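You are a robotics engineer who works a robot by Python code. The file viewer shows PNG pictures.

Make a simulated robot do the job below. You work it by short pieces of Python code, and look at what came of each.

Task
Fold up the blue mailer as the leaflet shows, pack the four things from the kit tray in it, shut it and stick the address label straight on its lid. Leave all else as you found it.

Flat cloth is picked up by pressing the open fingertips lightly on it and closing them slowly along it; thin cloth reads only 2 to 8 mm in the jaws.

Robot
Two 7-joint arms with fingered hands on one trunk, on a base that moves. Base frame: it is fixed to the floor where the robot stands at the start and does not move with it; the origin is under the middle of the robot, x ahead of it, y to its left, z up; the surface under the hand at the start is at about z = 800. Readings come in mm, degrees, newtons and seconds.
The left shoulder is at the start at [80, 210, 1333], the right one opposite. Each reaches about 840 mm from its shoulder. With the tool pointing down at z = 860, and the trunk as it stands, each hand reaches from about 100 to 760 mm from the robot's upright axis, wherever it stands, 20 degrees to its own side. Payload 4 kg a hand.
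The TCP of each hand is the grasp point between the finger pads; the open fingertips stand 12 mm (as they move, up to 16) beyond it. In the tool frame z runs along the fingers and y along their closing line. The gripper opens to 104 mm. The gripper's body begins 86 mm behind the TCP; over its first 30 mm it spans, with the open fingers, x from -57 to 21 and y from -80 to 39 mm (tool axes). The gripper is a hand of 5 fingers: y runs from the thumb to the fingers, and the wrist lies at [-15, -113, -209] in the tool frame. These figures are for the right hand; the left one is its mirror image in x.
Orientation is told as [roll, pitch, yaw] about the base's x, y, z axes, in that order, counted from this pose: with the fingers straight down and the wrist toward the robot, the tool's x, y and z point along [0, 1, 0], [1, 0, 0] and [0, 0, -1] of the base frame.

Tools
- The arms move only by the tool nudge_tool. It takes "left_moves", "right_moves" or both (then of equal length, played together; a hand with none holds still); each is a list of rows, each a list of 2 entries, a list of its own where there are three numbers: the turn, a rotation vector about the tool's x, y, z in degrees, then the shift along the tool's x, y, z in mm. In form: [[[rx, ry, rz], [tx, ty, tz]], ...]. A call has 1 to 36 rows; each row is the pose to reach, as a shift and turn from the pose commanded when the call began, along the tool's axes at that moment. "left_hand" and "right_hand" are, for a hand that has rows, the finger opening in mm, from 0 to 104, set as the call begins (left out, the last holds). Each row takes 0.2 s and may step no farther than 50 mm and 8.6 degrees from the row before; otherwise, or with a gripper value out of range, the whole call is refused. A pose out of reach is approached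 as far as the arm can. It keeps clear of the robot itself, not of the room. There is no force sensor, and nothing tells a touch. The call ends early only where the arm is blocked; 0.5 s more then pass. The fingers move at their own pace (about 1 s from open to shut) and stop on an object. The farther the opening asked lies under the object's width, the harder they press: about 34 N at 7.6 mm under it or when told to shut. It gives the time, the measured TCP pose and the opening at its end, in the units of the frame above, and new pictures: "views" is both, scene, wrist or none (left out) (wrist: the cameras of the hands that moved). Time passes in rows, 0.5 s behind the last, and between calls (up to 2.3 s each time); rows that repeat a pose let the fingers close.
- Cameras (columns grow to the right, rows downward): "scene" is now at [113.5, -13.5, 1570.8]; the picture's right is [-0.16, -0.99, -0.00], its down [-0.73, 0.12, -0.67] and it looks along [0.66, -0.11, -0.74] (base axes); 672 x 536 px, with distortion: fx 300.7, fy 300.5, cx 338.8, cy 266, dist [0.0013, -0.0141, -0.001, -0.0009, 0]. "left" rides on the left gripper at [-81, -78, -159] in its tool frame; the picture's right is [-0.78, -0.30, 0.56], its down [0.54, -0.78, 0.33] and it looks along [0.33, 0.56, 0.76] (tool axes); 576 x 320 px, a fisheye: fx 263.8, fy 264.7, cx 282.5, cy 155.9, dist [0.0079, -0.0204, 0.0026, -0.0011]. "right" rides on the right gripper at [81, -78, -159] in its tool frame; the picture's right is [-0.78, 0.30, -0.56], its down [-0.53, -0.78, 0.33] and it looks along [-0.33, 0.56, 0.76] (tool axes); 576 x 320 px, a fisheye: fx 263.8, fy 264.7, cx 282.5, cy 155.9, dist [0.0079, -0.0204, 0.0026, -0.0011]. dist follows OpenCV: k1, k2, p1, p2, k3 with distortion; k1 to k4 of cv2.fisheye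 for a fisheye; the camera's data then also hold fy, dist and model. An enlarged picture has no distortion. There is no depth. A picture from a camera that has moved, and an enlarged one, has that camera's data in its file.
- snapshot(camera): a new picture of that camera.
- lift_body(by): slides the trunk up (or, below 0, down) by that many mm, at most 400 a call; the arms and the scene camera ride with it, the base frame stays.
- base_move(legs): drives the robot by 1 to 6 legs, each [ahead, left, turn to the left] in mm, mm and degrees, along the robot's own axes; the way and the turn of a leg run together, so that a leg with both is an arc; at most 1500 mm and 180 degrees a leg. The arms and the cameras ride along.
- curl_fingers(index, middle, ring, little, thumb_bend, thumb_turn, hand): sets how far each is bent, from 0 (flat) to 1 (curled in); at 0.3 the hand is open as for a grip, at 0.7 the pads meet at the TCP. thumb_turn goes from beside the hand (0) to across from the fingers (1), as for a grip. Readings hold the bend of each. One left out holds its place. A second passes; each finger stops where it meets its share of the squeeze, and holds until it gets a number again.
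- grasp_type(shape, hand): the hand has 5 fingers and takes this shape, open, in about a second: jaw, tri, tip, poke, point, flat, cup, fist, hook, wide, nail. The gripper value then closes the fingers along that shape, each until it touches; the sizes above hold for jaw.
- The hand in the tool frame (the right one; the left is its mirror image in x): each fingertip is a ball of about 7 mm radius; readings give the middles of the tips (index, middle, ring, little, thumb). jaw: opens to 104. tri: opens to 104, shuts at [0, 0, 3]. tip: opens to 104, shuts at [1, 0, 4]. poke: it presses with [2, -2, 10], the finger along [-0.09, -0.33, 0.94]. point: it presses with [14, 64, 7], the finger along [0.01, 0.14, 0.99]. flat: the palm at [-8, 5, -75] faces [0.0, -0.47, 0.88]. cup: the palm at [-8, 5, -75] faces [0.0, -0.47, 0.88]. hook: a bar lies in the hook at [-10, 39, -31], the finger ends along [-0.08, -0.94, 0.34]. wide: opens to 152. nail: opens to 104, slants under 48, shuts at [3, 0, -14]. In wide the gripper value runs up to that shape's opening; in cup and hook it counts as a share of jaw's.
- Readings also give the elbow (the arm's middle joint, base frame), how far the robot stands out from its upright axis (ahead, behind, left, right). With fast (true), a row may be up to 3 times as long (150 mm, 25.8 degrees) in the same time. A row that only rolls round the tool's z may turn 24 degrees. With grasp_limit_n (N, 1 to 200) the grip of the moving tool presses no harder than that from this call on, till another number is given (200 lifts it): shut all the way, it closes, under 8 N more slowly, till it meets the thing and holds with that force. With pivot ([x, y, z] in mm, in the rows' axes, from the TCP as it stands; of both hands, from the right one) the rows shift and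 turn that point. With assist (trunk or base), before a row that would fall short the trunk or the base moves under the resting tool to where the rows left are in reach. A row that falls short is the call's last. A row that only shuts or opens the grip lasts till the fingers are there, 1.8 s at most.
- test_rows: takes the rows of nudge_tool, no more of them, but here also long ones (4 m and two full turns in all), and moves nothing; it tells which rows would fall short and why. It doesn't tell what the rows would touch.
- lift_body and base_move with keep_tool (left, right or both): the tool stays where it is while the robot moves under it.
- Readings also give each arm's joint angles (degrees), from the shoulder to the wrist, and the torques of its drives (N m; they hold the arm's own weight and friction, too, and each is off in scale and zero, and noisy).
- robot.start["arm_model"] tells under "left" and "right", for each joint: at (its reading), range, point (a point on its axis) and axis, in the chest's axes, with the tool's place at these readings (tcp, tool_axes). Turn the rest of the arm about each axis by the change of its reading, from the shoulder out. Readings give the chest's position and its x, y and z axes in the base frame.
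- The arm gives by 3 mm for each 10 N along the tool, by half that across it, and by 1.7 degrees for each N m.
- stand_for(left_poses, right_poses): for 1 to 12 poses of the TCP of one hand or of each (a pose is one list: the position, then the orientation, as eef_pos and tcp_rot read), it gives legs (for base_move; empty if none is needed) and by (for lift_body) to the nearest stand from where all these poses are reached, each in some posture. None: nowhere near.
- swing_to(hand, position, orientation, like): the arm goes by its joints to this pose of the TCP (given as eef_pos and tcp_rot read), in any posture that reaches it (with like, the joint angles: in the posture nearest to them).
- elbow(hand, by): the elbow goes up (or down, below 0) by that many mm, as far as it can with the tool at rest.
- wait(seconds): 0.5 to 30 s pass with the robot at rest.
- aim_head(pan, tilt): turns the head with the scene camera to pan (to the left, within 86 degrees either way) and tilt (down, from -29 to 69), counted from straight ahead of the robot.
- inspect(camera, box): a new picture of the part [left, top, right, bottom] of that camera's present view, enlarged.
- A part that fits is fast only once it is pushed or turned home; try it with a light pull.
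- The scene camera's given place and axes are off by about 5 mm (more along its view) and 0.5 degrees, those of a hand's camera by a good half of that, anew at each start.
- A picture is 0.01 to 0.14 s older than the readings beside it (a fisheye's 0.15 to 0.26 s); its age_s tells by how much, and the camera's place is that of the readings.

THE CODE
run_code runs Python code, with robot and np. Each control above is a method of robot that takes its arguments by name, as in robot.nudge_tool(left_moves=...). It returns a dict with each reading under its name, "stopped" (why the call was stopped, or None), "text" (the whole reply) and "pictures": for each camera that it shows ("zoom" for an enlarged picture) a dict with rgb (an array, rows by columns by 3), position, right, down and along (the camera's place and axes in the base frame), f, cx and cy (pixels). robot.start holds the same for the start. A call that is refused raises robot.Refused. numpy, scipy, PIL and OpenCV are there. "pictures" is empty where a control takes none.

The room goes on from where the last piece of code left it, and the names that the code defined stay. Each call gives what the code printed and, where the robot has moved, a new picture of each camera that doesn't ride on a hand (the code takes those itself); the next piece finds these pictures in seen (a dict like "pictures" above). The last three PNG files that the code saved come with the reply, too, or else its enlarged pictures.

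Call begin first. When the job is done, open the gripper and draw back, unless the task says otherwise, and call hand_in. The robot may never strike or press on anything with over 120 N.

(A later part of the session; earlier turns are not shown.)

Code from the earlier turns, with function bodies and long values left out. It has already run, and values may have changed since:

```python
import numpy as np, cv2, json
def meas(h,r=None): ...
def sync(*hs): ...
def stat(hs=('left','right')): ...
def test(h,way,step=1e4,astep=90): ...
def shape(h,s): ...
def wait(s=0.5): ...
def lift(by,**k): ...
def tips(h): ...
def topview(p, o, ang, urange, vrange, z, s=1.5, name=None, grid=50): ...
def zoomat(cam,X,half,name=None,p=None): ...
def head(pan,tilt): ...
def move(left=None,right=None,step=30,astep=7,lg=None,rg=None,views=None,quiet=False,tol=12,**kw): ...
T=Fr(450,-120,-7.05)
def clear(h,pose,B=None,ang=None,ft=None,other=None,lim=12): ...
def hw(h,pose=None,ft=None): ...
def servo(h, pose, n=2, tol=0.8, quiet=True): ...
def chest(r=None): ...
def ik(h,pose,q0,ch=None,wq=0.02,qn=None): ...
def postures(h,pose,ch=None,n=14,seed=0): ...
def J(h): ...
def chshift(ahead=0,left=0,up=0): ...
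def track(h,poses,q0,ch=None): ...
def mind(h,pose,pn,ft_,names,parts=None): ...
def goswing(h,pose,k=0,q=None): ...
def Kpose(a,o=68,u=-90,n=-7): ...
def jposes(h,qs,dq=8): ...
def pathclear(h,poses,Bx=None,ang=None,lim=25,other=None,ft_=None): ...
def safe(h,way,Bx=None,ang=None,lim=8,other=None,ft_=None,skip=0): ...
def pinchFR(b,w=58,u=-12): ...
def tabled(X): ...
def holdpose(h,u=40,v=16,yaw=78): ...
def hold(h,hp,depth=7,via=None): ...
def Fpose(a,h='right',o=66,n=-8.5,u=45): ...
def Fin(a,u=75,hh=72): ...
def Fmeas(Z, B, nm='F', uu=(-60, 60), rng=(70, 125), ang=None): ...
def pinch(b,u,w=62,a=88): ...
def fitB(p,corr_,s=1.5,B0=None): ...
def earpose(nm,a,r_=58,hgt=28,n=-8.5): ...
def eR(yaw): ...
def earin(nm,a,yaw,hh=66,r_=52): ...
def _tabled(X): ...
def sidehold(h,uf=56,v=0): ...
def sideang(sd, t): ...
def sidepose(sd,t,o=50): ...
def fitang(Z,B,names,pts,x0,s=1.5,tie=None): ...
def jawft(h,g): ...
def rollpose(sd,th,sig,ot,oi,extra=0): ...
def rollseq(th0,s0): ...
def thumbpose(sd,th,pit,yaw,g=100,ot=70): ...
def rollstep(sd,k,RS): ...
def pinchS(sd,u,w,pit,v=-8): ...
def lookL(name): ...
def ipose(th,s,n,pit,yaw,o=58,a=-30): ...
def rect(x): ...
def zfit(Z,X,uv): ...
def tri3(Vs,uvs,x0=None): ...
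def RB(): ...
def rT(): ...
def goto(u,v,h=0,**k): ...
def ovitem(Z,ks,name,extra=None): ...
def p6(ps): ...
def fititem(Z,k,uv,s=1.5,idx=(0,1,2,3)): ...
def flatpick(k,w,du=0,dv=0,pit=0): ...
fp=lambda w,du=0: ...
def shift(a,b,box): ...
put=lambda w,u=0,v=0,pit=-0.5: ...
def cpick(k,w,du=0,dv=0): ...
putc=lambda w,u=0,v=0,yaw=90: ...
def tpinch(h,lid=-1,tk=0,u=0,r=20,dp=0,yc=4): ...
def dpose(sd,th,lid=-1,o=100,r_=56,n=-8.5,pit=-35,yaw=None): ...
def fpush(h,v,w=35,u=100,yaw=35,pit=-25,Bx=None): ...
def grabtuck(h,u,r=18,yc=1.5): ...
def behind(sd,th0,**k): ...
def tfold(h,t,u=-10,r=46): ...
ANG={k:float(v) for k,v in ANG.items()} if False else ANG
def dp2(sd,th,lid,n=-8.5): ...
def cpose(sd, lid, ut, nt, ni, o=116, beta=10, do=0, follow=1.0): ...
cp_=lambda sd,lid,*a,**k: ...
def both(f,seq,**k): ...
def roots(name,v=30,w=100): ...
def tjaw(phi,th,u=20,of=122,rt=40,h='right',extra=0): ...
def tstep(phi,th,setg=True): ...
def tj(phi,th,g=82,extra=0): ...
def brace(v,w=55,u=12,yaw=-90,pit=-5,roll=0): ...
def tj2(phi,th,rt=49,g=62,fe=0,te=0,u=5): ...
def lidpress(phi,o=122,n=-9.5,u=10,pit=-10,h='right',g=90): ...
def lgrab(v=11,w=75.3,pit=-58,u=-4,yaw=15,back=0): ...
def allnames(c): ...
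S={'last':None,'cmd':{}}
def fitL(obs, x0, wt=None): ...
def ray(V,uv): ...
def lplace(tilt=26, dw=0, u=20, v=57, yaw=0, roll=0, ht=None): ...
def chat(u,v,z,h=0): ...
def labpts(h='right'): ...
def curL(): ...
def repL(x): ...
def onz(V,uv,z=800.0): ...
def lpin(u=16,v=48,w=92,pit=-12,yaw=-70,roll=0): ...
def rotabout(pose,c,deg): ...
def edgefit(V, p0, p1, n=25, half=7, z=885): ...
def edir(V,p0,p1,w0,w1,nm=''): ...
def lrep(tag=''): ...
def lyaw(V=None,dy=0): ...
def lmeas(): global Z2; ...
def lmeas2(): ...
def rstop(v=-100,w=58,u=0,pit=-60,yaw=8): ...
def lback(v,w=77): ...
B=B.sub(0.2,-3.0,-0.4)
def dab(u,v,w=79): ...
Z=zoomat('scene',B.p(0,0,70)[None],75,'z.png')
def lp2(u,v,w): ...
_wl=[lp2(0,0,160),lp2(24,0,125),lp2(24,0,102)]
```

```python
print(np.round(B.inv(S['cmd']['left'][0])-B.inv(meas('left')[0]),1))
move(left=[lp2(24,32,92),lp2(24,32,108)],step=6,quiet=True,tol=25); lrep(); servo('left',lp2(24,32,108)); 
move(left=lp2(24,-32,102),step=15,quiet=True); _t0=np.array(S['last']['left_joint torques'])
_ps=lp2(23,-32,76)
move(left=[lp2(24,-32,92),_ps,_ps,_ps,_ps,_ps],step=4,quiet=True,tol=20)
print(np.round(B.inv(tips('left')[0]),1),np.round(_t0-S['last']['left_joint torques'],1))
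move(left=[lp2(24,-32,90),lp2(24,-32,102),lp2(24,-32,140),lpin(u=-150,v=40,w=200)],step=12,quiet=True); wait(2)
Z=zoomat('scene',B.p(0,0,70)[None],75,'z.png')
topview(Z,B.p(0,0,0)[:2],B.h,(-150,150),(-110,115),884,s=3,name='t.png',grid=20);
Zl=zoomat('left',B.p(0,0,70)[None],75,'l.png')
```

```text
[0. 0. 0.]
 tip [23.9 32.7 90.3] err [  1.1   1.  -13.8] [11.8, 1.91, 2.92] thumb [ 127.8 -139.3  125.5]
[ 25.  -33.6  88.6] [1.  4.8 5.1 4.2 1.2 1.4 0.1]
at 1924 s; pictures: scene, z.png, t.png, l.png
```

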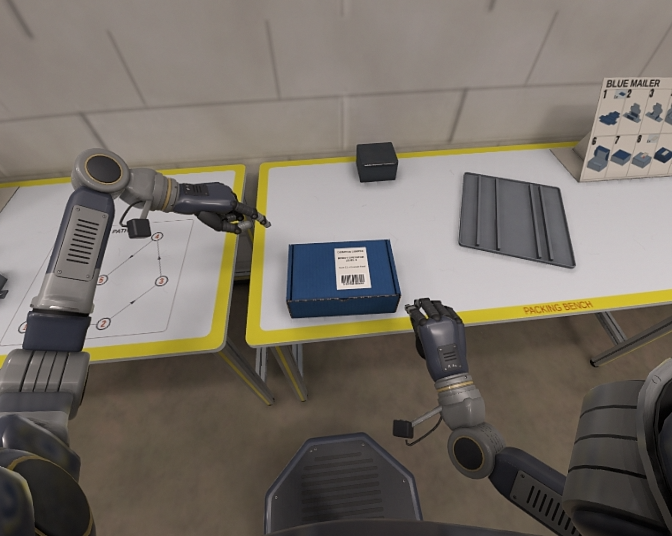

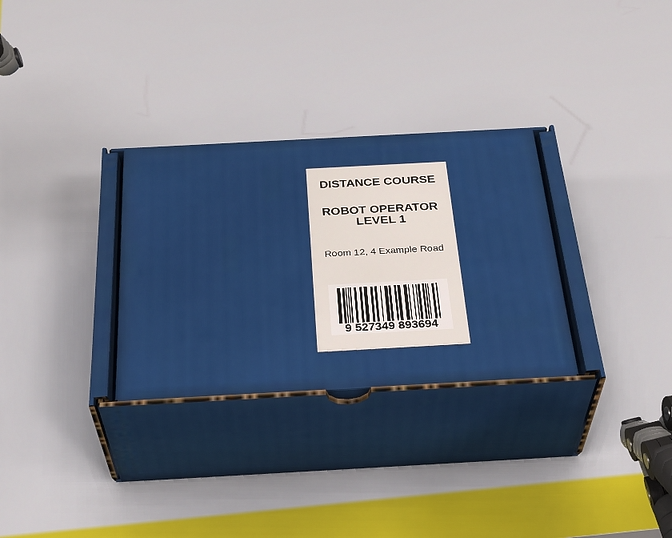

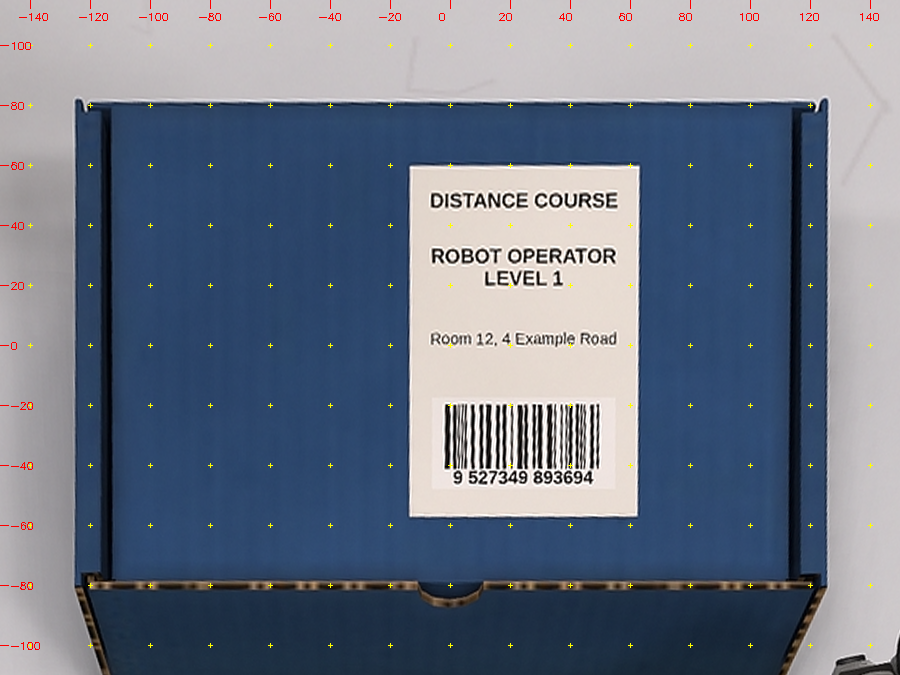

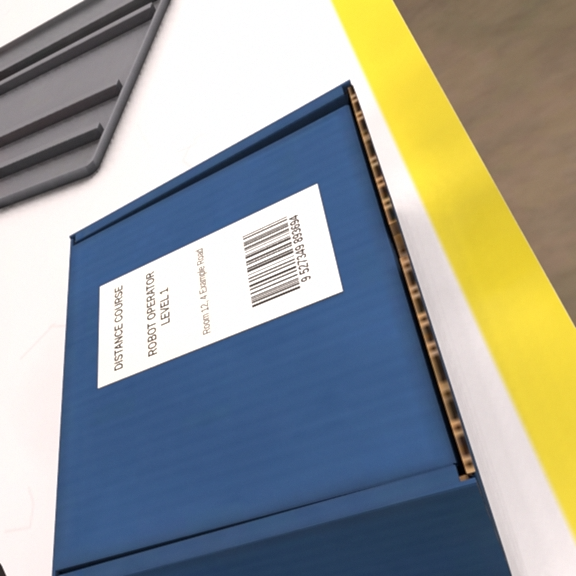

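```python
lift(100); sync('left','right')
shape('left','jaw'); sync('left','right')
move(left=[S['cmd']['left']],right=[S['cmd']['right']],lg=104,rg=104,grasp_limit_n=200,quiet=True); wait(1)
goto(-57,-520,0); sync('left','right'); wait(10); stat()
print(np.round([B.inv(t) for t in tips('left')]),np.round([B.inv(t) for t in tips('right')]))
head(-12,42)
Z=zoomat('scene',B.p(0,0,60)[None],60,'z.png')
Z3=zoomat('scene',T.p(350,400,30)[None],130,'z3.png')
```

```text
[76.3, -14.2, 1327.0] None
[-51.7, 0.9, -7.1] None
(array([ -58., -513.]), -0.0)
left pos [ 513.    92.9 1087.2] rpy [  0.1 -12.1 -79.5] err [0.5 0.  0. ] 0.0 grip 101.5 J [41, 55, -50, 75, 84, -85, -55] elb [243, 346, 1147]
right pos [ 287.1 -213.3 1027.3] rpy [  0.  -60.3  -1.1] err [ 0.4  0.  -0.1] 0.0 grip 98.5 J [-50, -50, 8, 113, 57, 48, -44] elb [-179, -379, 1152]
t 1944.9 stopped None
[[-149.  -83.  297.]
 [-154.  -66.  296.]
 [-159.  -51.  299.]
 [-171.  -38.  318.]
 [-259. -116.  273.]] [[ 123. -240.  276.]
 [ 140. -235.  276.]
 [ 156. -236.  277.]
 [ 174. -253.  283.]
 [ 138. -296.  175.]]
at 1946 s; pictures: scene, z.png, z3.png
```

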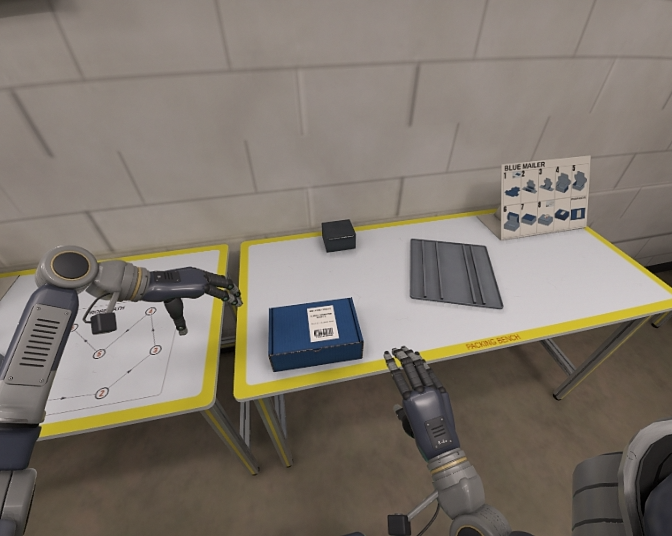

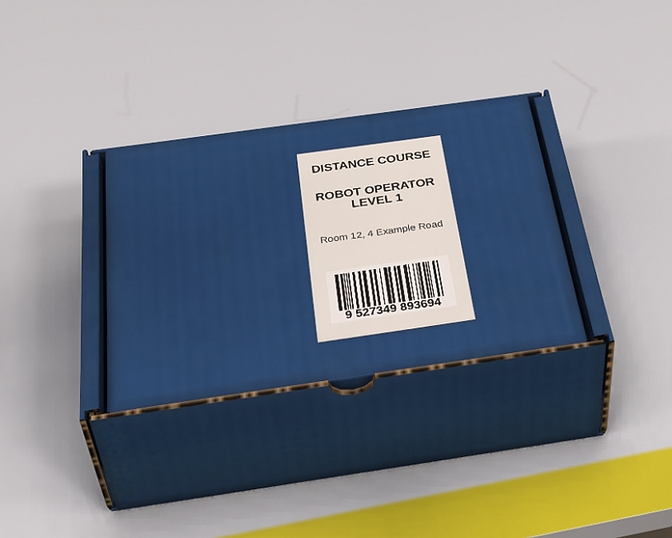

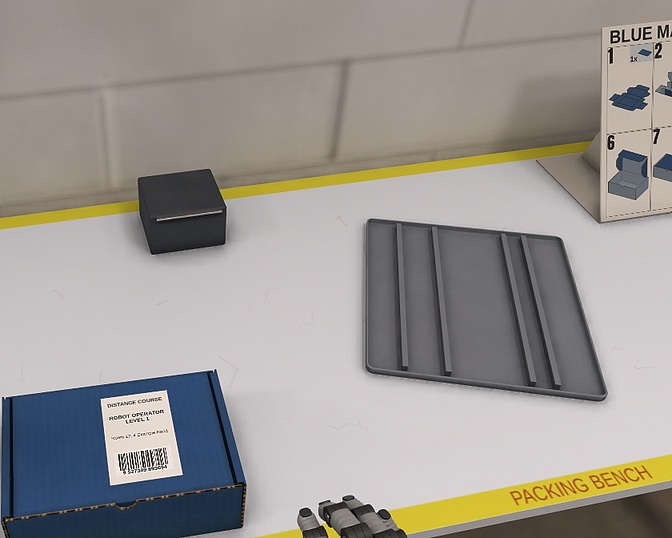

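Request:
hand_in()

```text
Handed in.
```

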